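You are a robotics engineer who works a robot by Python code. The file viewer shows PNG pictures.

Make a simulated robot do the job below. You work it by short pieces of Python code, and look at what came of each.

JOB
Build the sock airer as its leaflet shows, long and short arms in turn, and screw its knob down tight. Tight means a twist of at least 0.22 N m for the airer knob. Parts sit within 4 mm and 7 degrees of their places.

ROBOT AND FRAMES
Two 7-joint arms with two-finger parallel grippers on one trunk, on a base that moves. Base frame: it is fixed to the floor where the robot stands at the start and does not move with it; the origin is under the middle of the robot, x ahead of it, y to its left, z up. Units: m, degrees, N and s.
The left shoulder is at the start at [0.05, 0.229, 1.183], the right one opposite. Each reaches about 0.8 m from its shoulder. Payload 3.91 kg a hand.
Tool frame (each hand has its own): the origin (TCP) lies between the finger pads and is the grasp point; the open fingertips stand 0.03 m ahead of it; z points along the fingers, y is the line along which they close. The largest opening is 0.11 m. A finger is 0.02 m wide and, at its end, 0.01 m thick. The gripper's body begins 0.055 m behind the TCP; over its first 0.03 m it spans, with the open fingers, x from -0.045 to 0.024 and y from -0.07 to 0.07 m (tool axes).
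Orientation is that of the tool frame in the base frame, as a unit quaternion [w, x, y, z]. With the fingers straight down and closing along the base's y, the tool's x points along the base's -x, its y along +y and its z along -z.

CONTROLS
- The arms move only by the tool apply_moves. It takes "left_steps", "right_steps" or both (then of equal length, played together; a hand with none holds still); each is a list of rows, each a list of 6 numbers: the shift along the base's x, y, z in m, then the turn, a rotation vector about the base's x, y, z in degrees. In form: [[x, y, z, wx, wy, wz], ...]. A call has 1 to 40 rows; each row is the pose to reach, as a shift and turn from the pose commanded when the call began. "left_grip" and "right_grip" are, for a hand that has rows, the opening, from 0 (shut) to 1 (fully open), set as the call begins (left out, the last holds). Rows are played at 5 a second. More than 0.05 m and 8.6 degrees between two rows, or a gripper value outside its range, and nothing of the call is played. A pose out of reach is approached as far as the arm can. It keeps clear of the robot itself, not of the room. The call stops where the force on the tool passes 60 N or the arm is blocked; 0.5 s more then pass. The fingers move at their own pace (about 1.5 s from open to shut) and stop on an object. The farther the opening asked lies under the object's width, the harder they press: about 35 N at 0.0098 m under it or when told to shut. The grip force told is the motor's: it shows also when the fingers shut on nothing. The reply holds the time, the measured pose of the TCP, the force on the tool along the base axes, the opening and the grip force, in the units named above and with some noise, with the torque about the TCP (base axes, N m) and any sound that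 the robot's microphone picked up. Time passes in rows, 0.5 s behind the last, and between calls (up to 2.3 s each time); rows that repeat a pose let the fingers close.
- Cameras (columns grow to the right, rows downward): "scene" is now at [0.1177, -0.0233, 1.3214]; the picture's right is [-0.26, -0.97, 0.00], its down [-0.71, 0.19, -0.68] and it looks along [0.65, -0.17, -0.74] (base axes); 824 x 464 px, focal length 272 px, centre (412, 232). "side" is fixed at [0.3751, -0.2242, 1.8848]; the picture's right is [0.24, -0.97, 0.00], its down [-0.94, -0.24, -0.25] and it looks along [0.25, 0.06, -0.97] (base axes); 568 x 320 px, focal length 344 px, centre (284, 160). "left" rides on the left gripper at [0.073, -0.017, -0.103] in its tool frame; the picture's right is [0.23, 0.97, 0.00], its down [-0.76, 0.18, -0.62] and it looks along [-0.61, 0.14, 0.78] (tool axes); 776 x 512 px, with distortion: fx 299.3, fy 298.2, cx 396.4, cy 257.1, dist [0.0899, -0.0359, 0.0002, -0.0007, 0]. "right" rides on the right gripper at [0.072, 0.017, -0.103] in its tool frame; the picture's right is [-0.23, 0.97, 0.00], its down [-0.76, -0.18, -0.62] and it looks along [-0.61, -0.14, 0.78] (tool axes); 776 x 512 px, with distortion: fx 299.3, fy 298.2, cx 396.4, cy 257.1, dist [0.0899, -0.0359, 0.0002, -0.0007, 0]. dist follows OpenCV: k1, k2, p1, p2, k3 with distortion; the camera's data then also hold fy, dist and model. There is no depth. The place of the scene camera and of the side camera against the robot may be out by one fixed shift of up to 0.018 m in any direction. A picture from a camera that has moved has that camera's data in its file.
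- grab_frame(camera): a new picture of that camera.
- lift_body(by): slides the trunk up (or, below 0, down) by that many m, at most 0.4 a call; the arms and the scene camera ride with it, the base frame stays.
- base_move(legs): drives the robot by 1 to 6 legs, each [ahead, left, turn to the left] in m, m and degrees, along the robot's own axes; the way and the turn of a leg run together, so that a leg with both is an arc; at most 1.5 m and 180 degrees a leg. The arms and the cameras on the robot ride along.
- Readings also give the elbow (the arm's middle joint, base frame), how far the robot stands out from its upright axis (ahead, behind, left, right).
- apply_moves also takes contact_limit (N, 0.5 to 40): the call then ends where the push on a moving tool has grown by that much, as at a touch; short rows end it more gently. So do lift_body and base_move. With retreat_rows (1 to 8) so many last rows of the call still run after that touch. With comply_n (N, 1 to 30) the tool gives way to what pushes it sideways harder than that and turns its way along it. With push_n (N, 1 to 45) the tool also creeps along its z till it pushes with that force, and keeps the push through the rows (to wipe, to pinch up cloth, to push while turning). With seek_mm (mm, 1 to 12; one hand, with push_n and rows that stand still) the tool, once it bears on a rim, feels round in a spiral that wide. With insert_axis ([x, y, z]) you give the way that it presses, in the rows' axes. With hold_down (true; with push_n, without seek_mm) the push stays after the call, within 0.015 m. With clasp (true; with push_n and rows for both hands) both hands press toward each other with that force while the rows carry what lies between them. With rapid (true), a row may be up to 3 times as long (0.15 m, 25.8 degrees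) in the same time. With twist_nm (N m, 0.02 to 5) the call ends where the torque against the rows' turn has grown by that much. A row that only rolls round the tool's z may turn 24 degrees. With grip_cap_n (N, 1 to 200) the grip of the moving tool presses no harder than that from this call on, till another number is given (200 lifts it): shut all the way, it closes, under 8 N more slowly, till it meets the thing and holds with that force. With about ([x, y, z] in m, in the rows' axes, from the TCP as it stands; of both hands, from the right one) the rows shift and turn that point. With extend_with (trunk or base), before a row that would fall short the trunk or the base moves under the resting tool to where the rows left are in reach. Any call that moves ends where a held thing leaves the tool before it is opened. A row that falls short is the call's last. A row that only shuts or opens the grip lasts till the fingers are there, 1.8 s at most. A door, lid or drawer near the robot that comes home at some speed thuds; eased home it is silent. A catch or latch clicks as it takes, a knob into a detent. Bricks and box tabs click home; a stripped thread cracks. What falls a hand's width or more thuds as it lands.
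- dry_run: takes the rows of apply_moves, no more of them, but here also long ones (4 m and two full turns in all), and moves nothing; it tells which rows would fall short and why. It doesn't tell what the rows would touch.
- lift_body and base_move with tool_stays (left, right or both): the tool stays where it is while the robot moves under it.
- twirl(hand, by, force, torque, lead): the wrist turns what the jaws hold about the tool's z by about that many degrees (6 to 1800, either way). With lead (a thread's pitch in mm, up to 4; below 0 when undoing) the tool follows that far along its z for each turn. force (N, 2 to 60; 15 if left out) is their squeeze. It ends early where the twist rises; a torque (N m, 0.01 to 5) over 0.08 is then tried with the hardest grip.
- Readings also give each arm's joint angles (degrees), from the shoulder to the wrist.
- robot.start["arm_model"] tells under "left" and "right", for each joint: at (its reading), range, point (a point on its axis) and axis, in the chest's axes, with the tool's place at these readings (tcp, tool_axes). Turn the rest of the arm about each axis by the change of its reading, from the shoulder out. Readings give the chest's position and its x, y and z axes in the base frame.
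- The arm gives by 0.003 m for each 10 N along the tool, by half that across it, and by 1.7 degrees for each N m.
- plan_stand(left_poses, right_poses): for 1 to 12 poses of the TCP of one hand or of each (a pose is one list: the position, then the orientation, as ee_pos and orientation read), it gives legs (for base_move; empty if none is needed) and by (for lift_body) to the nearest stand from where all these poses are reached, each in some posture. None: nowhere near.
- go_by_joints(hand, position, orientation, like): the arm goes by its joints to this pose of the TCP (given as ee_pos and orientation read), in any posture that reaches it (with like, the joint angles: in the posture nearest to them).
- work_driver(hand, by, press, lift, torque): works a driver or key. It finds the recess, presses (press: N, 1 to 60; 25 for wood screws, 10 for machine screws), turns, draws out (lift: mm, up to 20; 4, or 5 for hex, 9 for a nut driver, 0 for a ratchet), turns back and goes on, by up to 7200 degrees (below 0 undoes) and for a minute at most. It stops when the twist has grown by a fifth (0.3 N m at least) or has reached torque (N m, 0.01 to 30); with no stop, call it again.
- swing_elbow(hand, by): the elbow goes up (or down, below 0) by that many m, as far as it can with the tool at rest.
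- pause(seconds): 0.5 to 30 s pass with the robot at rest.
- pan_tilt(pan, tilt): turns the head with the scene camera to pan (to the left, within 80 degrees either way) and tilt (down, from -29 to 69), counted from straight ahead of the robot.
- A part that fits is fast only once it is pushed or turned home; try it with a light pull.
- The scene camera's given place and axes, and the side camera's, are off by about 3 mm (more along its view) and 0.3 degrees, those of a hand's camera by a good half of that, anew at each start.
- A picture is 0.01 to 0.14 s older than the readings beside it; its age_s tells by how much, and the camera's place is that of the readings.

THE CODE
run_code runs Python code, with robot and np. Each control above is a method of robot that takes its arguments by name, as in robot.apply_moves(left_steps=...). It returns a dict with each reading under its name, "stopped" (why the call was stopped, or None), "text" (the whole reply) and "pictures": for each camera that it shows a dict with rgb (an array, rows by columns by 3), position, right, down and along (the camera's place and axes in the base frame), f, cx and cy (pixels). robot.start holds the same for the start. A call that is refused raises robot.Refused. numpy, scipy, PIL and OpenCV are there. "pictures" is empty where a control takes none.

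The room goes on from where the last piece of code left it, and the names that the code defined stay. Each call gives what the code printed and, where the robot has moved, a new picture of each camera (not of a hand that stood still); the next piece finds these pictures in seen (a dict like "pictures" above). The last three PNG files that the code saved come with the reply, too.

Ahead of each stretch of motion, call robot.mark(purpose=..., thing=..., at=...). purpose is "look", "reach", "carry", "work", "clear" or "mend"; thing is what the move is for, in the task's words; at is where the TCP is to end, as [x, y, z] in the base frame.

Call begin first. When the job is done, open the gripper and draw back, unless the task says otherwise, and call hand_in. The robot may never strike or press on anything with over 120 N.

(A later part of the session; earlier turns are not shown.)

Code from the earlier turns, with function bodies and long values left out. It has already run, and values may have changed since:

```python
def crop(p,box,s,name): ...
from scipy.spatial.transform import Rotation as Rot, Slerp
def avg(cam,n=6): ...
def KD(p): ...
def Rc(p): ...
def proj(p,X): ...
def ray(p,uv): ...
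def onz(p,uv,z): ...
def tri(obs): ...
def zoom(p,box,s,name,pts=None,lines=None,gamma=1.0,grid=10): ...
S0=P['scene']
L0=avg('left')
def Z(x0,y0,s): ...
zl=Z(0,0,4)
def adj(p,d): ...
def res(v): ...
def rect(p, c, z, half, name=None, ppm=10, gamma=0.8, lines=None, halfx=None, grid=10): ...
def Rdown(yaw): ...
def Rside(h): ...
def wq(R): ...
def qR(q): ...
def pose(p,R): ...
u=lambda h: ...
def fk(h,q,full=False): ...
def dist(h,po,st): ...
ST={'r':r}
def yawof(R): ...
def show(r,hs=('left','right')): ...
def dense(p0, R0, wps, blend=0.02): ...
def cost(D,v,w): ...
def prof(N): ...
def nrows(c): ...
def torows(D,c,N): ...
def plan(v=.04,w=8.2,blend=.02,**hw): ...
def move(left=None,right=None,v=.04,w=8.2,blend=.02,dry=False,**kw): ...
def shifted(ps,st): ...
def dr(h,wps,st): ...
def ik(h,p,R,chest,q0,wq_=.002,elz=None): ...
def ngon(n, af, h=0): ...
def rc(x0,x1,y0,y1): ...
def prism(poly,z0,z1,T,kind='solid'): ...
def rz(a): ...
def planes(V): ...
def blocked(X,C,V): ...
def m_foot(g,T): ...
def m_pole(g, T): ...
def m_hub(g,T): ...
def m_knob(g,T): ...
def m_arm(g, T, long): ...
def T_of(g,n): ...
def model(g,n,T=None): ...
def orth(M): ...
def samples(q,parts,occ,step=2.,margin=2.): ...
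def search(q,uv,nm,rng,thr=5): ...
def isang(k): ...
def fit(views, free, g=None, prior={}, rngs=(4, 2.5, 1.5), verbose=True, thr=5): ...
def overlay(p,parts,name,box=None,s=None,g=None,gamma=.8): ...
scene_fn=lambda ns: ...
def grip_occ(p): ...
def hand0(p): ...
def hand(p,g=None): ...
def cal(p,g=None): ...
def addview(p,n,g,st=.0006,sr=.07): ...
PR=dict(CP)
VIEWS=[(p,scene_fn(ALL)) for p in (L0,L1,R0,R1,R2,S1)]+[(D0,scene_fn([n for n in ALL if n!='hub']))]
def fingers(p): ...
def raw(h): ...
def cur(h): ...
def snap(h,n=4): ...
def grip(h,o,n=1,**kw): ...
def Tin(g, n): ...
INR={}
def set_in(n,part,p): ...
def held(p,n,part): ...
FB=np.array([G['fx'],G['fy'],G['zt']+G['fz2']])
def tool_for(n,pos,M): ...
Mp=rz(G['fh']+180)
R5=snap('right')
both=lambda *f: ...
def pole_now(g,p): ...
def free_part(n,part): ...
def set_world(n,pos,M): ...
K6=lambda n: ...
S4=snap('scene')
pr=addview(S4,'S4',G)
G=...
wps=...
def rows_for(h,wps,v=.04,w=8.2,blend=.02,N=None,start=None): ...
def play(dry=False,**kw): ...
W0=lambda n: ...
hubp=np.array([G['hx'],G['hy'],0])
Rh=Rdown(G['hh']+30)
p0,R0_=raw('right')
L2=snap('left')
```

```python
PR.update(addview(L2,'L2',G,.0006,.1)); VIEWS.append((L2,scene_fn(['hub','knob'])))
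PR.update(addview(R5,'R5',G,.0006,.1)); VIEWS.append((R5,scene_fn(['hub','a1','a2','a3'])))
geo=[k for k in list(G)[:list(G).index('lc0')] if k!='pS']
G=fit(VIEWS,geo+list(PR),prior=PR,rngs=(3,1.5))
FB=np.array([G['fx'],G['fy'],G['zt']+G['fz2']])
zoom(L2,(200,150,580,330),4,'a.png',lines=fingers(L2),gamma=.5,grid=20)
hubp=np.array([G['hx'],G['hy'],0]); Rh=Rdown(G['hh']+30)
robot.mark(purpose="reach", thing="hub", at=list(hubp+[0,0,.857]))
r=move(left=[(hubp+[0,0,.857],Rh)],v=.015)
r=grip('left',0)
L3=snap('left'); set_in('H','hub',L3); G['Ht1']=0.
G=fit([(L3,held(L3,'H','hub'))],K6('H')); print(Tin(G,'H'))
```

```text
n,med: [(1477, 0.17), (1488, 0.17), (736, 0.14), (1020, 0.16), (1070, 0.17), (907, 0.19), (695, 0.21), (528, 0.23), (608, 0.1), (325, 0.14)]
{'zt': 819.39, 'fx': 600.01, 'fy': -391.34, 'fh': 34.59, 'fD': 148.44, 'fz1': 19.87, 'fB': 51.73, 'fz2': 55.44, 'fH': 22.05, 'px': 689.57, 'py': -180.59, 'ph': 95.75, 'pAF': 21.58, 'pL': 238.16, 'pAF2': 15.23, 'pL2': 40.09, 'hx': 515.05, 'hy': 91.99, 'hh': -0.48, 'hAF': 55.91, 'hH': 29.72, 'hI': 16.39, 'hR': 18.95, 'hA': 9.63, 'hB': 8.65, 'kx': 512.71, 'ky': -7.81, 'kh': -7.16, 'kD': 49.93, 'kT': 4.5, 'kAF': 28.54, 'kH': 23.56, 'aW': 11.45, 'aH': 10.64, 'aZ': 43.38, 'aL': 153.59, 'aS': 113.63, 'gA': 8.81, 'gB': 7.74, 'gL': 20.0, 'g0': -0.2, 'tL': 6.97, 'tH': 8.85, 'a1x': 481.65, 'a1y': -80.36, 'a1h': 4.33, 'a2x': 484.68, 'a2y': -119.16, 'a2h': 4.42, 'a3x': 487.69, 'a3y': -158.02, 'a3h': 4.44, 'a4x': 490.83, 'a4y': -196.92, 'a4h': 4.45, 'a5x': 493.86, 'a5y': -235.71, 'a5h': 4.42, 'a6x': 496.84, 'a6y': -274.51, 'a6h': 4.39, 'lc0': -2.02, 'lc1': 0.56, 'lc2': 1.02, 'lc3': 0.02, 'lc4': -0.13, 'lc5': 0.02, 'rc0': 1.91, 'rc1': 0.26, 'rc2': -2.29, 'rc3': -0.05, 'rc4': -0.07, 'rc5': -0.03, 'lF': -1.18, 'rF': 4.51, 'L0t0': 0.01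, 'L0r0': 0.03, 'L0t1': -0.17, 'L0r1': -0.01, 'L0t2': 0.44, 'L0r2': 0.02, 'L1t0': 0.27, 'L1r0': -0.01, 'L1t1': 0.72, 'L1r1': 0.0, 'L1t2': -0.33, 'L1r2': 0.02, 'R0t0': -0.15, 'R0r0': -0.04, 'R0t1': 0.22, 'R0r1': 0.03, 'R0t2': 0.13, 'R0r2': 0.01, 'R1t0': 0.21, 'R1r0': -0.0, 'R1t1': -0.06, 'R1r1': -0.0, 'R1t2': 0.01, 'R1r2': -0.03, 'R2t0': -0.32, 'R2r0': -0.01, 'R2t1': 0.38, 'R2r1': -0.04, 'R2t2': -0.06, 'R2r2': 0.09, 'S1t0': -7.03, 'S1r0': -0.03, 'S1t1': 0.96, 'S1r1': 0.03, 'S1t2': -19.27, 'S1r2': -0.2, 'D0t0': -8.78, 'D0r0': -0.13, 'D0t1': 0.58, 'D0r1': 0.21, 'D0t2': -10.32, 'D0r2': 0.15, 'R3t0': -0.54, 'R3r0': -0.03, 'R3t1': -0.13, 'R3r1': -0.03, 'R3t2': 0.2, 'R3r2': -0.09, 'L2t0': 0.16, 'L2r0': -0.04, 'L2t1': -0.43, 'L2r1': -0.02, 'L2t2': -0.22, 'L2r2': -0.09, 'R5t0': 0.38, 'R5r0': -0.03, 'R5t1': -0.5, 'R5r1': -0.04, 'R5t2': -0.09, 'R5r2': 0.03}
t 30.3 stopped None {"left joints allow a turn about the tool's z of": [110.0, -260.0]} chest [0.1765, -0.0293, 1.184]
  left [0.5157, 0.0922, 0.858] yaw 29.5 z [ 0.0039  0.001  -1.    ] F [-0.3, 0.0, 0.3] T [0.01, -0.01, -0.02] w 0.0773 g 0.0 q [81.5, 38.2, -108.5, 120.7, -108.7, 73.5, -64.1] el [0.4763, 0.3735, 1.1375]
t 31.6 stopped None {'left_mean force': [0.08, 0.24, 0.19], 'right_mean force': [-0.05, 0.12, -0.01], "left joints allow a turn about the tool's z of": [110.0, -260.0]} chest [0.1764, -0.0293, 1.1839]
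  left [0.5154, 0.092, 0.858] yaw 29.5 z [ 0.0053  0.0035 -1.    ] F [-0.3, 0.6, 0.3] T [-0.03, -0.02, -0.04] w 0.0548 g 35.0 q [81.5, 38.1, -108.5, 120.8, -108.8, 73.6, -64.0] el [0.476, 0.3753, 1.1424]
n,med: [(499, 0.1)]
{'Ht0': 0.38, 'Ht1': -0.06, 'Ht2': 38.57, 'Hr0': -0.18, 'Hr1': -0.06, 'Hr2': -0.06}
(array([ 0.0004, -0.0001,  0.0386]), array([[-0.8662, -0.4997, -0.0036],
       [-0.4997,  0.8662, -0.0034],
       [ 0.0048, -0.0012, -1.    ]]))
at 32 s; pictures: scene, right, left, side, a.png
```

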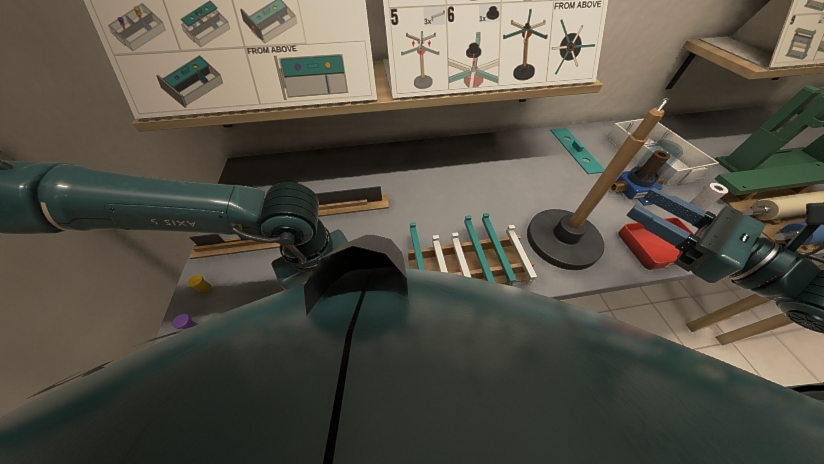

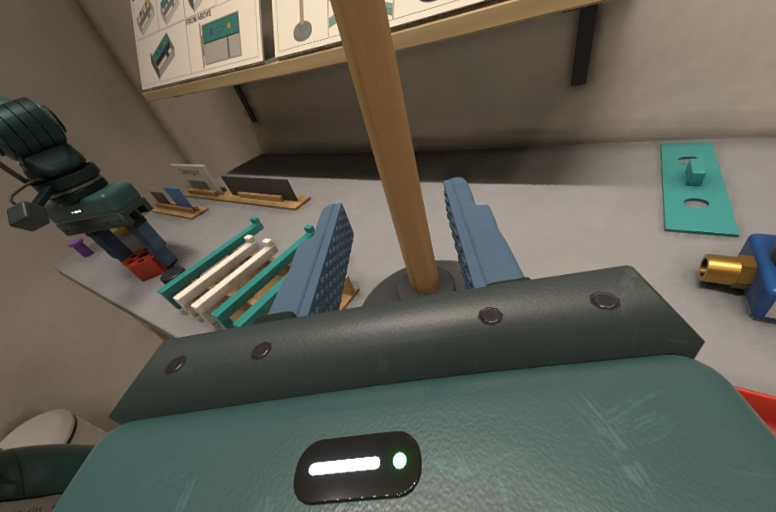

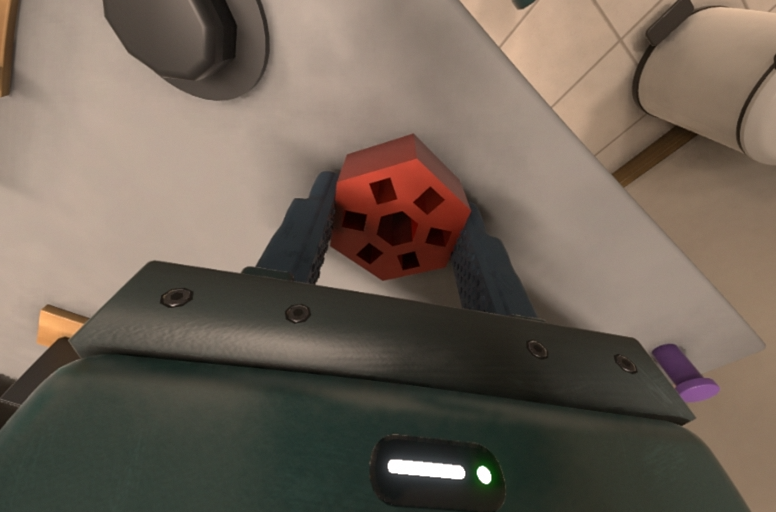

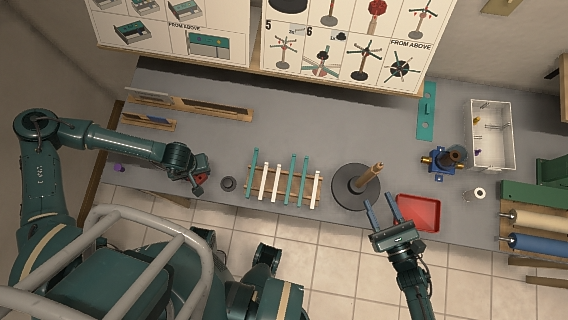

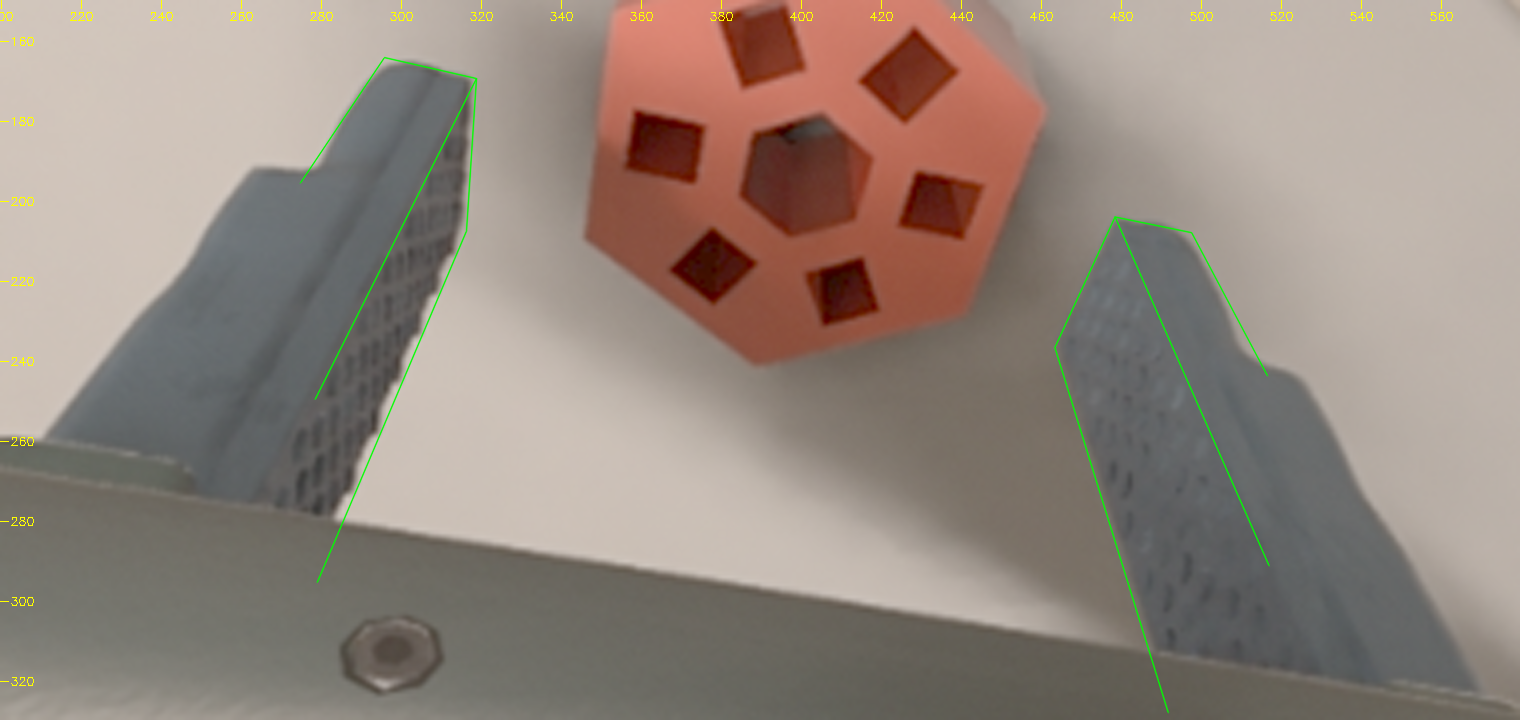

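```python
print('table leg foot',onz(S0,[[627,280],[652,287]],0))
robot.mark(purpose="carry", thing="hub", at=[.54,-.18,.953])
r=show(robot.lift_body(by=.095))
r=show(robot.base_move(legs=[[.022,-.268,0]])); print(r['robot x, y, heading'])
L4=snap('left'); S5=snap('scene'); D5=snap('side')
overlay(L4,both(held(L4,'H','hub'),scene_fn(['foot','a1','a2','a3','a4','a5','a6']))(G),'a.png')
```

```text
table leg foot [[ 0.6198 -1.416   0.    ]
 [ 0.5466 -1.5153  0.    ]]
t 33.3 stopped None {} chest [0.1764, -0.0306, 1.2797]
  left [0.5146, 0.0926, 0.9526] yaw 29.4 z [ 0.0053  0.0035 -1.    ] F [-0.5, -0.3, 0.0] T [0.01, -0.03, -0.03] w 0.0548 g 35.6 q [81.7, 37.9, -109.1, 120.6, -108.9, 73.2, -63.9] el [0.4809, 0.3724, 1.2352]
  right [0.5285, -0.4391, 1.0799] yaw -162.8 z [ 0.8253  0.5647 -0.0041] F [-0.1, 0.4, 0.8] T [0.01, 0.04, -0.01] w 0.049 g 0.1 q [77.5, 107.2, -121.7, 111.0, 39.0, 47.8, -153.7] el [0.1488, -0.5595, 1.2843]
t 36.2 stopped None {} chest [0.1997, -0.3027, 1.2789]
  left [0.5385, -0.1809, 0.9529] yaw 29.4 z [ 0.0053  0.0035 -1.    ] F [-0.1, -0.9, -0.1] T [-0.04, 0.0, -0.02] w 0.0548 g 34.6 q [81.8, 38.0, -109.0, 120.7, -108.8, 73.3, -63.8] el [0.4996, 0.1009, 1.2361]
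  right [0.5515, -0.7143, 1.0818] yaw -162.9 z [ 0.8268  0.5625 -0.0041] F [0.5, 0.1, 0.3] T [0.01, -0.02, 0.03] w 0.049 g 0.0 q [77.4, 107.3, -121.5, 111.0, 39.0, 47.8, -153.5] el [0.1749, -0.8352, 1.285]
[0.2006, -0.3051, 0.1]
at 36 s; pictures: scene, right, left, side, a.png
```

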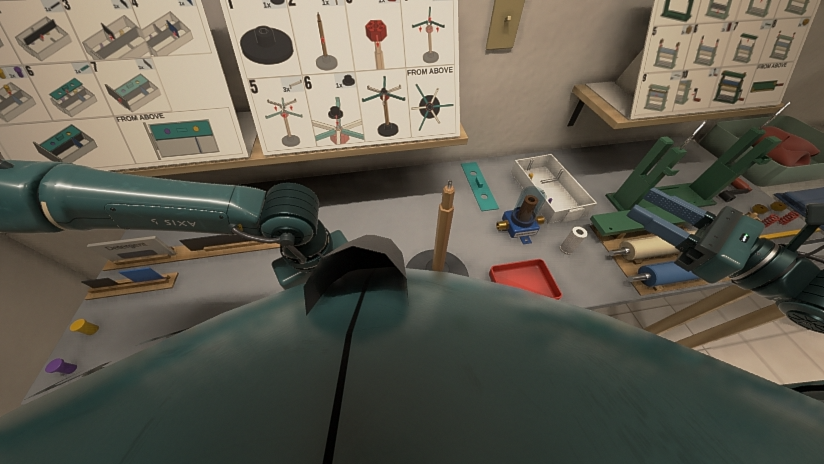

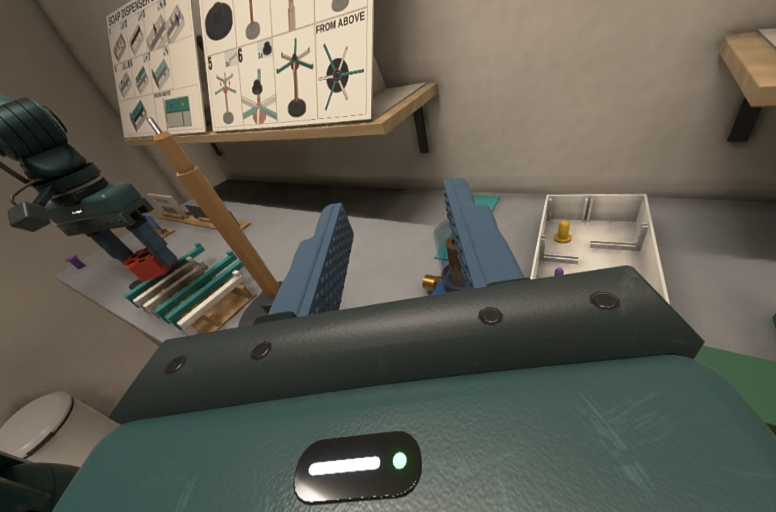

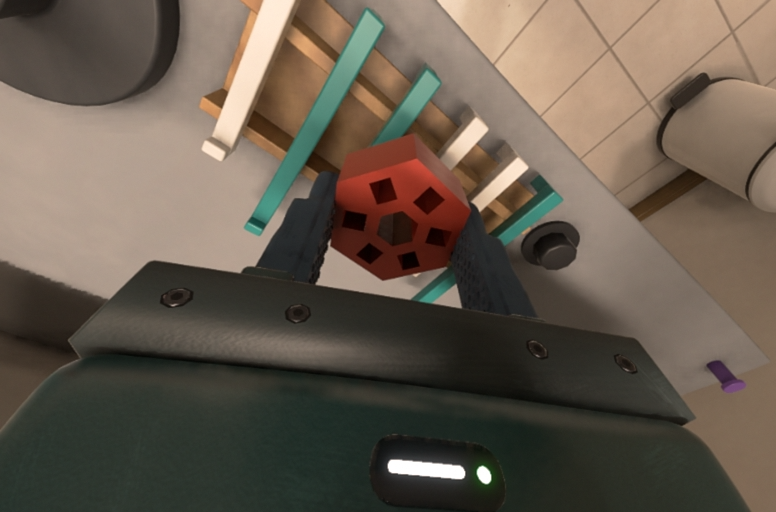

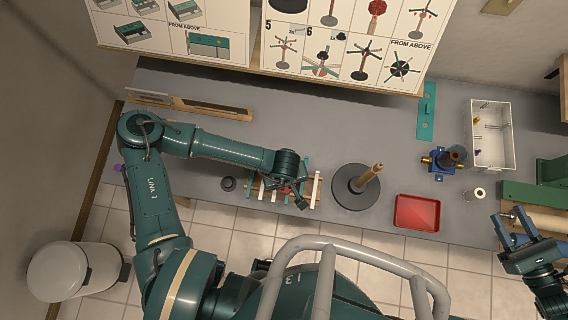

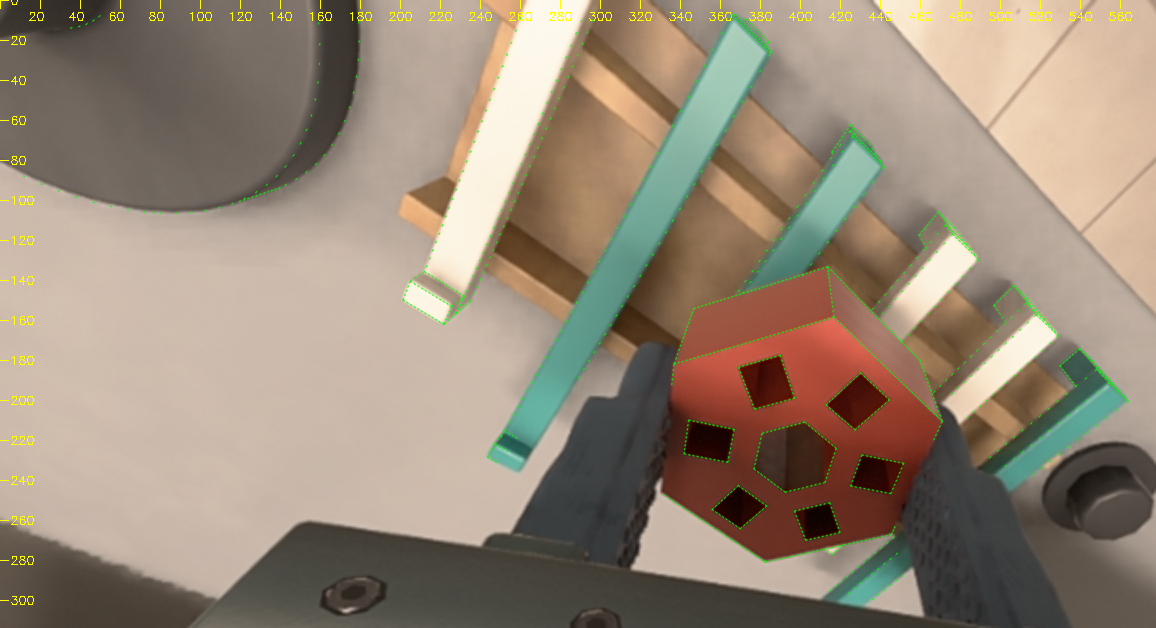

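```python
R6=snap('right')
set_world('W',np.array([G['fx'],G['fy'],G['Wt2']]),rz(G['fh']))
pr={**addview(R6,'R6',G,.0006,.1),**addview(S5,'S5',G)}; D5['id']='D0'
for k in K6('S5'): G[k]=G['S4'+k[2:]]; pr[k]=(G[k],.0015 if k[2]=='t' else .1)
PW=free_part('W','pole')
G=fit([(R6,both(PW,scene_fn(['a4','a5','a6']))),(S5,PW),(D5,both(PW,scene_fn(['foot'])))],list(pr)+['Wt2','Wr0','Wr1'],prior={**pr,'Wr0':(0,.3),'Wr1':(0,.3)})
def onpole(s,g=None): a,M=Tin(g or G,'W'); return a+M[:,2]*s
TOP=G['pL']+G['pL2']+G['pS']; print(onpole(TOP))
overlay(R6,PW(G),'a.png')
Mh=rz(G['fh']-60)
th,Rh=tool_for('H',onpole(TOP+.008),Mh); print(th,yawof(Rh))
p0,R0_=cur('left')
robot.mark(purpose="carry", thing="hub", at=list(th))
r=play(left_steps=rows_for('left',[(np.array([.565,-.255,1.17]),Rdown(10)),(th+[-.005,.02,.025],Rh),(th,Rh)],blend=.04))
L5=snap('left'); R7=snap('right'); S6=snap('scene'); R7['id']='R6'; S6['id']='S5'
parts=both(held(L5,'H','hub'),PW,scene_fn(['foot']))(G)
overlay(R7,parts,'b.png',box=(80,40,260,200)); overlay(L5,parts+scene_fn(['a5','a6'])(G),'c.png')
```

```text
n,med: [(548, 0.3), (167, 0.17), (158, 0.21)]
{'R6t0': -0.39, 'R6r0': 0.04, 'R6t1': -0.04, 'R6r1': -0.05, 'R6t2': -0.14, 'R6r2': 0.11, 'S5t0': -9.95, 'S5r0': -0.09, 'S5t1': 0.97, 'S5r1': -0.0, 'S5t2': -20.06, 'S5r2': -0.13, 'Wt2': 833.28, 'Wr0': -0.01, 'Wr1': -0.03}
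[ 0.5998 -0.3913  1.1275]
[ 0.6001 -0.3911  1.1741] 4.5681010453731625
t 39.0 stopped None {"left joints allow a turn about the tool's z of": [80.0, -300.0]} chest [0.1992, -0.302, 1.2801]
  left [0.6017, -0.3914, 1.1729] yaw 4.6 z [-0.0021  0.0019 -1.    ] F [-0.1, -0.8, 0.0] T [0.01, -0.01, 0.03] w 0.0548 g 34.9 q [102.3, -0.3, -88.5, 83.6, -77.9, 92.8, -91.0] el [0.5519, -0.0969, 1.3446]
at 39 s; pictures: scene, right, left, side, a.png, b.png, c.png
```

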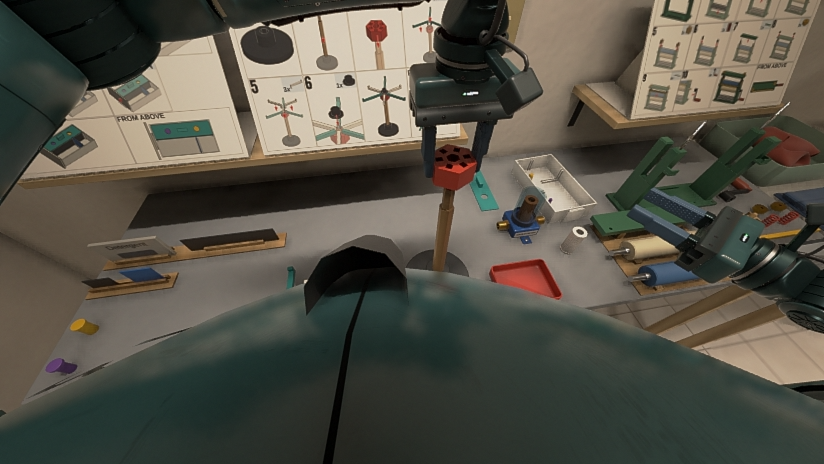

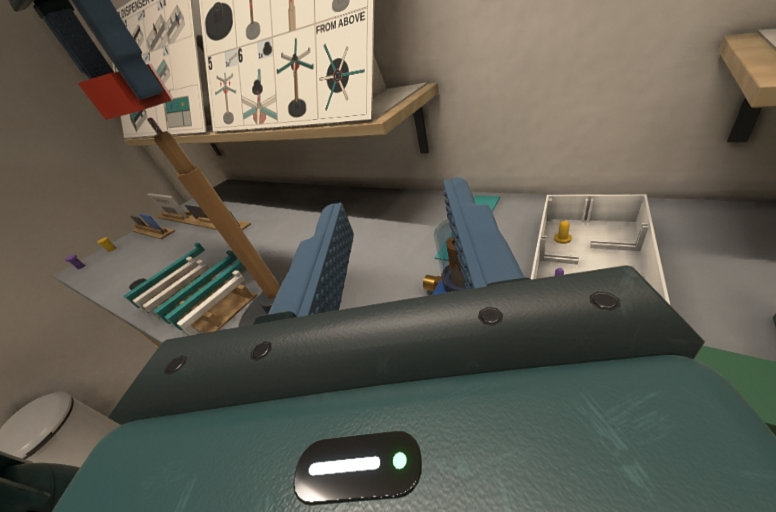

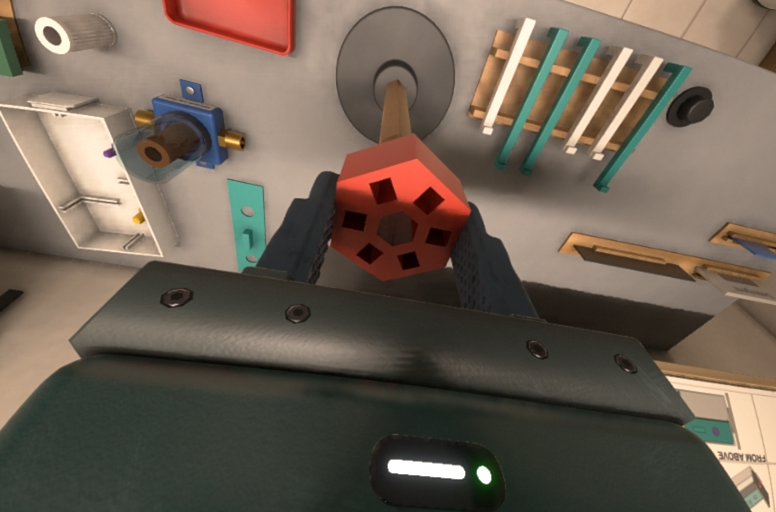

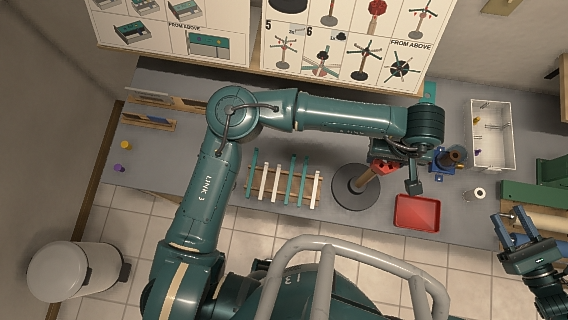

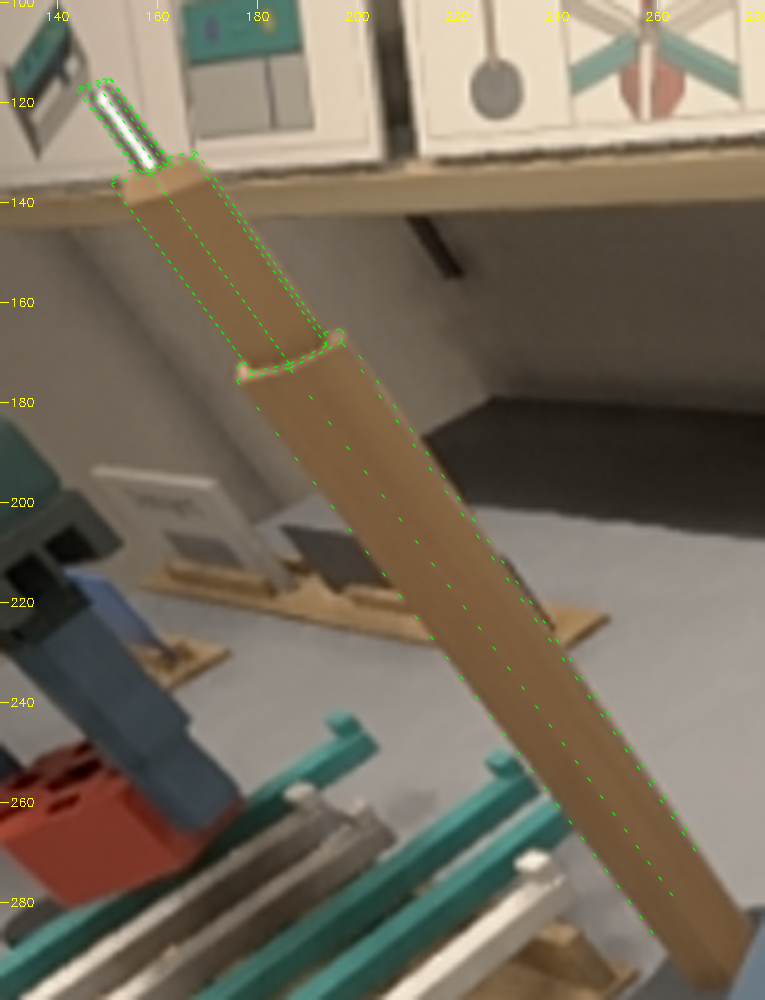

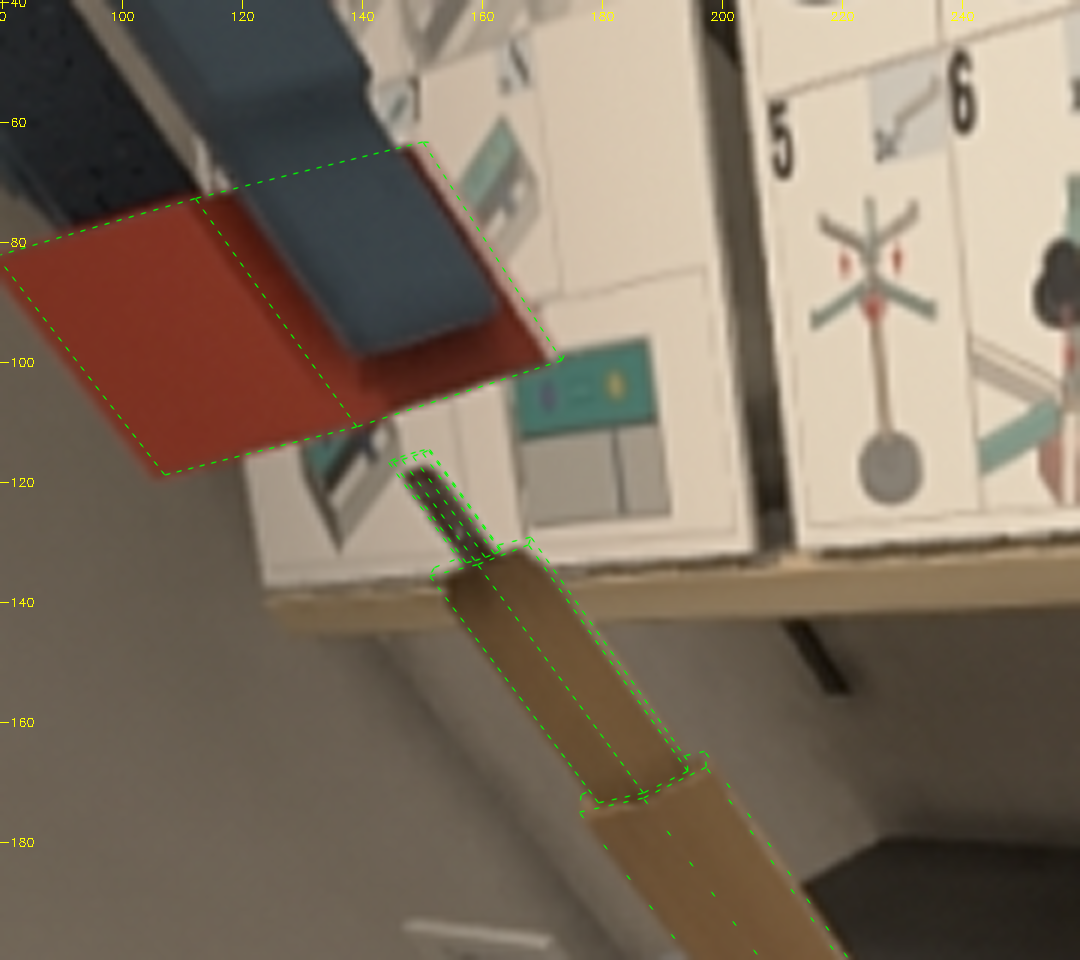

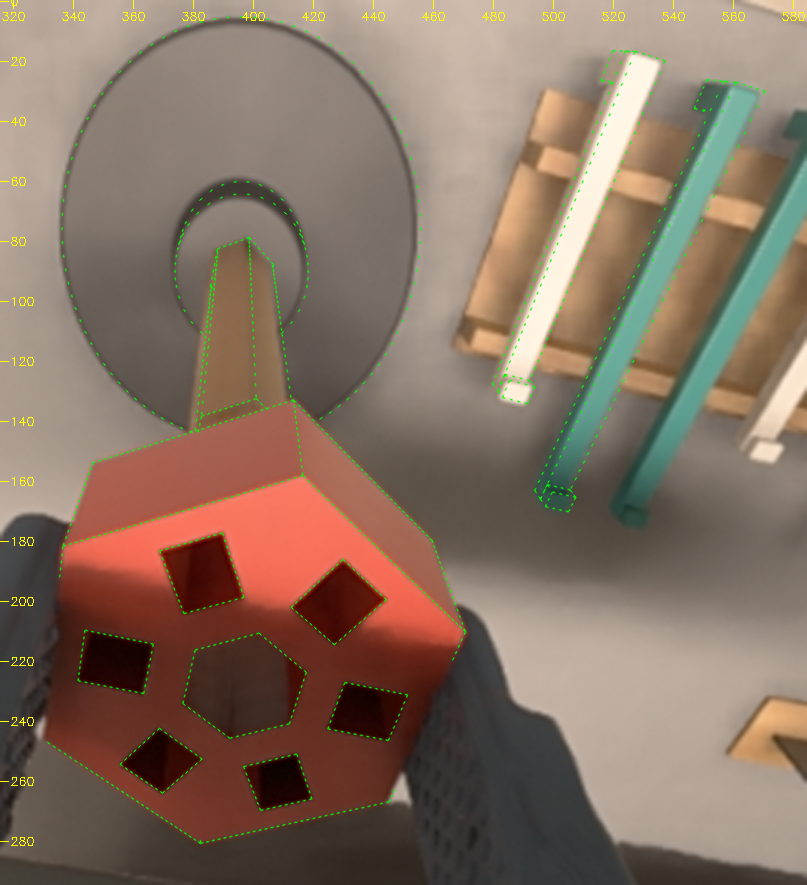

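```python
pr=addview(L5,'L5',G,.001,.12); HH=held(L5,'H','hub')
G=fit([(L5,both(HH,PW,scene_fn(['foot','a1','a2','a3','a4','a5','a6']))),(R7,both(HH,PW)),(S6,both(HH,PW))],list(pr)+['Wr0','Wr1'],prior={**pr,'Wr0':(0,.3),'Wr1':(0,.3)})
def held_pose(p,n,g=None):
    g=g or G; t,R=hand(p,g); a,M=Tin(g,n); return t+R@a,R@M
hd=lambda M:np.degrees(np.arctan2(M[1,0],M[0,0]))
a,M=held_pose(L5,'H'); print('hub-top mm',(a-onpole(TOP))*1000,M[:,2],hd(M))
if np.linalg.norm((a-onpole(TOP))[:2])<.003:
    t1,Rh=tool_for('H',onpole(TOP-.004),Mh); t2,_=tool_for('H',onpole(G['pL']-.008),Mh)
    robot.mark(purpose="carry", thing="hub", at=list(t2+[0,0,.008]))
    r=move(left=[(t1,Rh),(t2,Rh)],v=.005,blend=.004,contact_limit=15)
    print('over seat',r['left_ee_pos'][2]-t2[2]-.008)
```

```text
n,med: [(1608, 0.15), (303, 0.2), (295, 0.15)]
{'L5t0': -1.19, 'L5r0': 0.03, 'L5t1': 0.99, 'L5r1': -0.08, 'L5t2': 0.16, 'L5r2': 0.01, 'Wr0': -0.02, 'Wr1': -0.12}
hub-top mm [0.2257 1.2751 7.5139] [ 0.0043 -0.0047  1.    ] -25.33838828156759
t 43.2 stopped stopped in row 17 (left hand): the force on the tool changed by as much as was asked; the commanded pose now lies on the row's line, as far along as the tool got {"left joints allow a turn about the tool's z of": [80.0, -290.0], 'stopped in row 17 (left hand)': "the force on the tool changed by as much as was asked; the commanded pose now lies on the row's line, as far along as the tool got"} chest [0.1989, -0.3019, 1.2796]
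  left [0.6004, -0.393, 1.1106] yaw 4.7 z [ 0.0083 -0.0077 -0.9999] F [-0.6, 0.2, 1.1] T [0.03, 0.01, 0.04] w 0.0548 g 35.4 q [97.2, 0.0, -94.1, 86.0, -82.9, 85.9, -89.8] el [0.5557, -0.0936, 1.3165]
over seat 0.000590402437870903
at 43 s; pictures: scene, right, left, side
```

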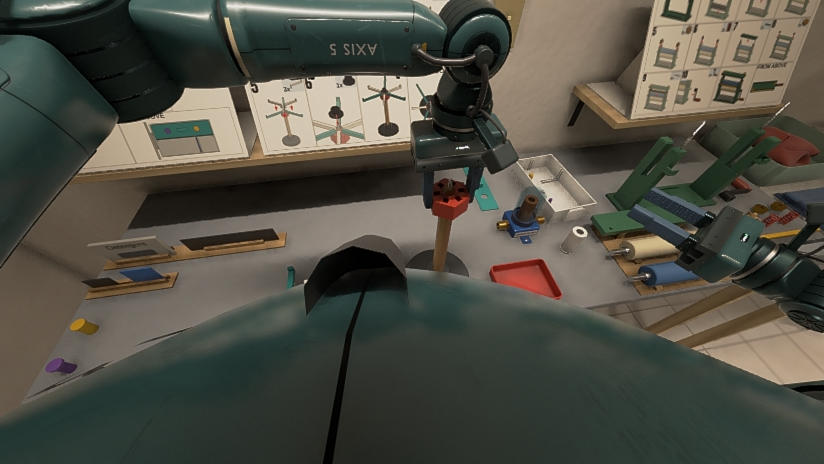

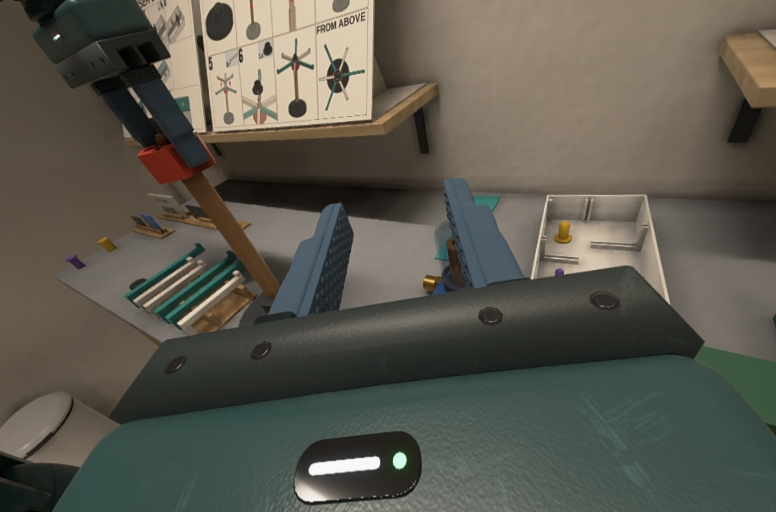

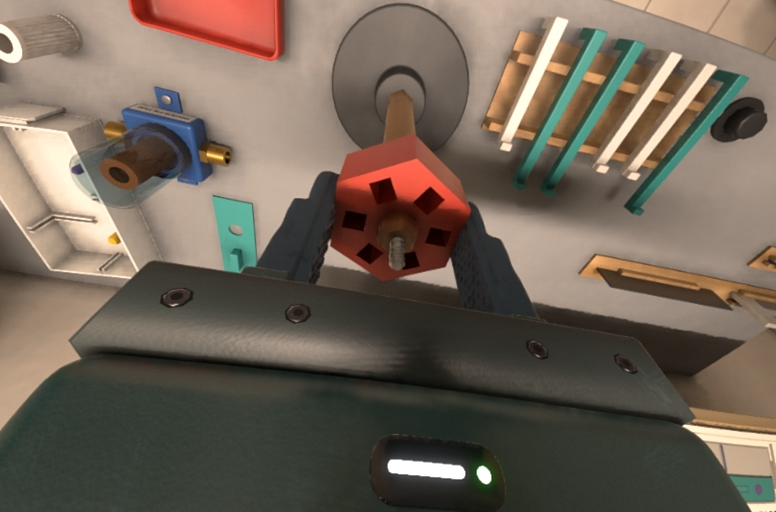

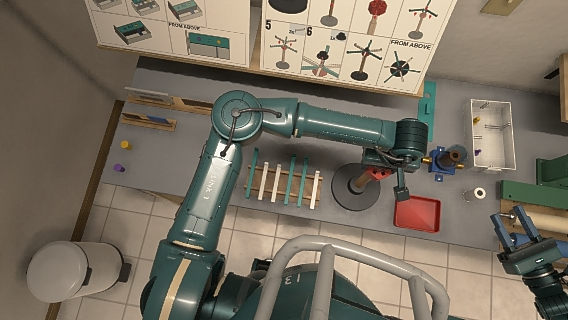

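```python
robot.mark(purpose="work", thing="hub", at=list(raw('left')[0]))
r=show(robot.apply_moves(left_steps=[[0,0,-z,0,0,0] for z in (.003,.006,.009,.009,.009)],contact_limit=35),['left'])
zc=.009 if r['stopped'] is None else 0.
r=show(robot.apply_moves(left_steps=[[0,0,z,0,0,0] for z in (zc*.6,zc+.002,zc+.002,zc+.002)]),['left'])
```

```text
t 44.3 stopped None {'left_mean force': [-0.66, 0.69, 19.32], 'right_mean force': [-0.17, -0.37, 0.05], "left joints allow a turn about the tool's z of": [80.0, -280.0]} chest [0.1971, -0.3025, 1.2783]
  left [0.5988, -0.3922, 1.1096] yaw 4.7 z [ 0.0083 -0.0077 -0.9999] F [-1.5, 1.3, 19.9] T [0.16, 0.13, 0.03] w 0.0548 g 34.9 q [97.1, -0.1, -94.2, 86.0, -83.0, 85.9, -89.7] el [0.5557, -0.0936, 1.3165]
t 45.2 stopped None {'left_mean force': [-0.17, -0.05, -0.96], 'right_mean force': [-0.27, -0.31, -0.09], "left joints allow a turn about the tool's z of": [80.0, -290.0]} chest [0.1995, -0.3024, 1.2774]
  left [0.6013, -0.3907, 1.112] yaw 4.7 z [ 0.0084 -0.0097 -0.9999] F [0.5, -0.2, -1.5] T [-0.02, 0.06, -0.02] w 0.0548 g 35.2 q [97.4, 0.1, -93.9, 86.3, -82.8, 86.0, -89.7] el [0.5582, -0.0925, 1.3203]
at 45 s; pictures: scene, right, side
```

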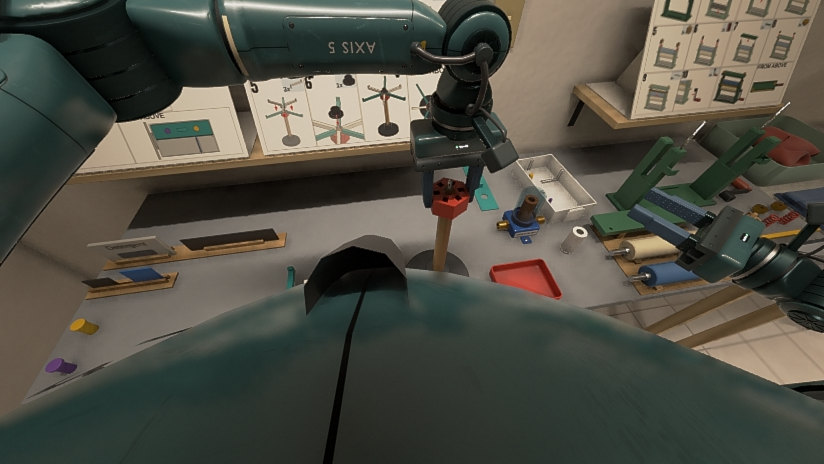

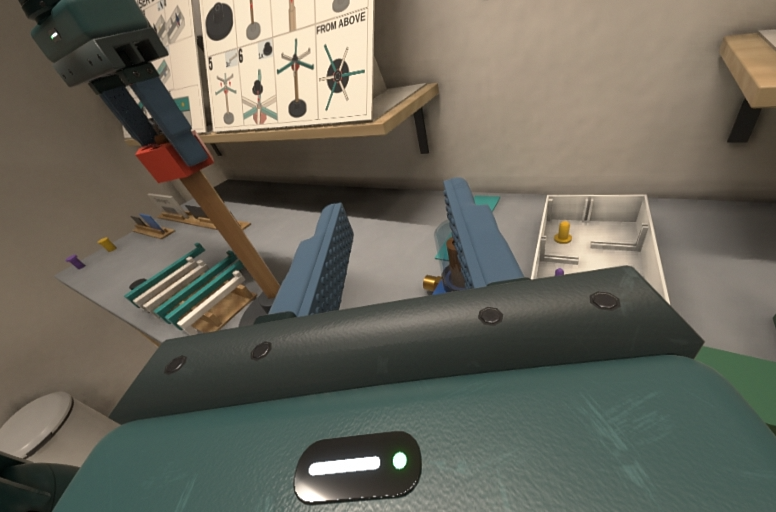

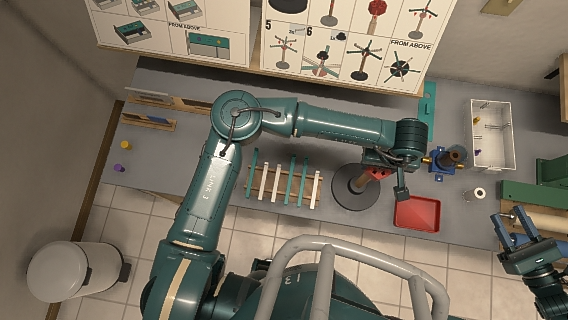

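```python
DG=.026
def arm_grasp(i):
    a,M=T_of(G,f'a{i}'); return a+M[:,0]*DG+[0,0,.03-G['aH']+.0015],Rdown(G[f'a{i}h'])
a,M=T_of(G,'a1'); print('rail',(onz(cal(L0),[zl(1137,396),zl(1136,429)],a[2]-G['aH'])-a)@M)
p0,R0_=raw('left'); ga,Ra=arm_grasp(1)
up=np.array([p0[0]-.015,p0[1]+.05,1.19])
robot.mark(purpose="clear", thing="hub", at=list(up))
r=play(left_steps=[[0,0,-.002,0,0,0]]*3+rows_for('left',[(np.array([p0[0],p0[1],1.185]),R0_),(up,Ra)],v=.03,start=raw('left')),left_grip=.68)
L6=snap('left')
robot.mark(purpose="reach", thing="long arm", at=list(ga))
r=play(left_steps=rows_for('left',[(np.array([.56,-.28,1.17]),Ra),(ga+[0,0,.09],Ra),(ga+[0,0,.024],Ra)],blend=.04),left_grip=.25)
L7=snap('left')
set_world('U',onpole(G['pL']),rz(G['fh'])); HU=free_part('U','hub')
overlay(L6,both(HU,PW,scene_fn(['foot']))(G),'a.png'); overlay(L7,scene_fn(['a1','a2','a3','knob'])(G),'b.png')
```

```text
rail [[ 0.0298  0.019  -0.0106]
 [ 0.0371  0.0181 -0.0106]]
t 47.4 stopped None {"left joints allow a turn about the tool's z of": [80.0, -300.0]} chest [0.1996, -0.3025, 1.2775]
  left [0.5851, -0.3421, 1.1891] yaw 4.1 z [ 0.0039  0.0041 -1.    ] F [-0.3, 0.3, -0.6] T [-0.02, 0.02, 0.03] w 0.0753 g 0.1 q [104.2, 8.8, -87.2, 95.0, -75.9, 94.0, -88.9] el [0.5466, -0.0439, 1.3571]
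t 50.6 stopped None {"left joints allow a turn about the tool's z of": [80.0, -280.0]} chest [0.1995, -0.3024, 1.2774]
  left [0.5072, -0.0759, 0.9061] yaw 4.4 z [-0.0039 -0.0022 -1.    ] F [-0.9, -0.1, 0.4] T [0.05, -0.03, 0.02] w 0.0279 g 0.0 q [74.3, 58.6, -112.3, 125.3, -118.9, 67.0, -101.3] el [0.4167, 0.1809, 1.2214]
at 51 s; pictures: scene, left, side, a.png, b.png
```

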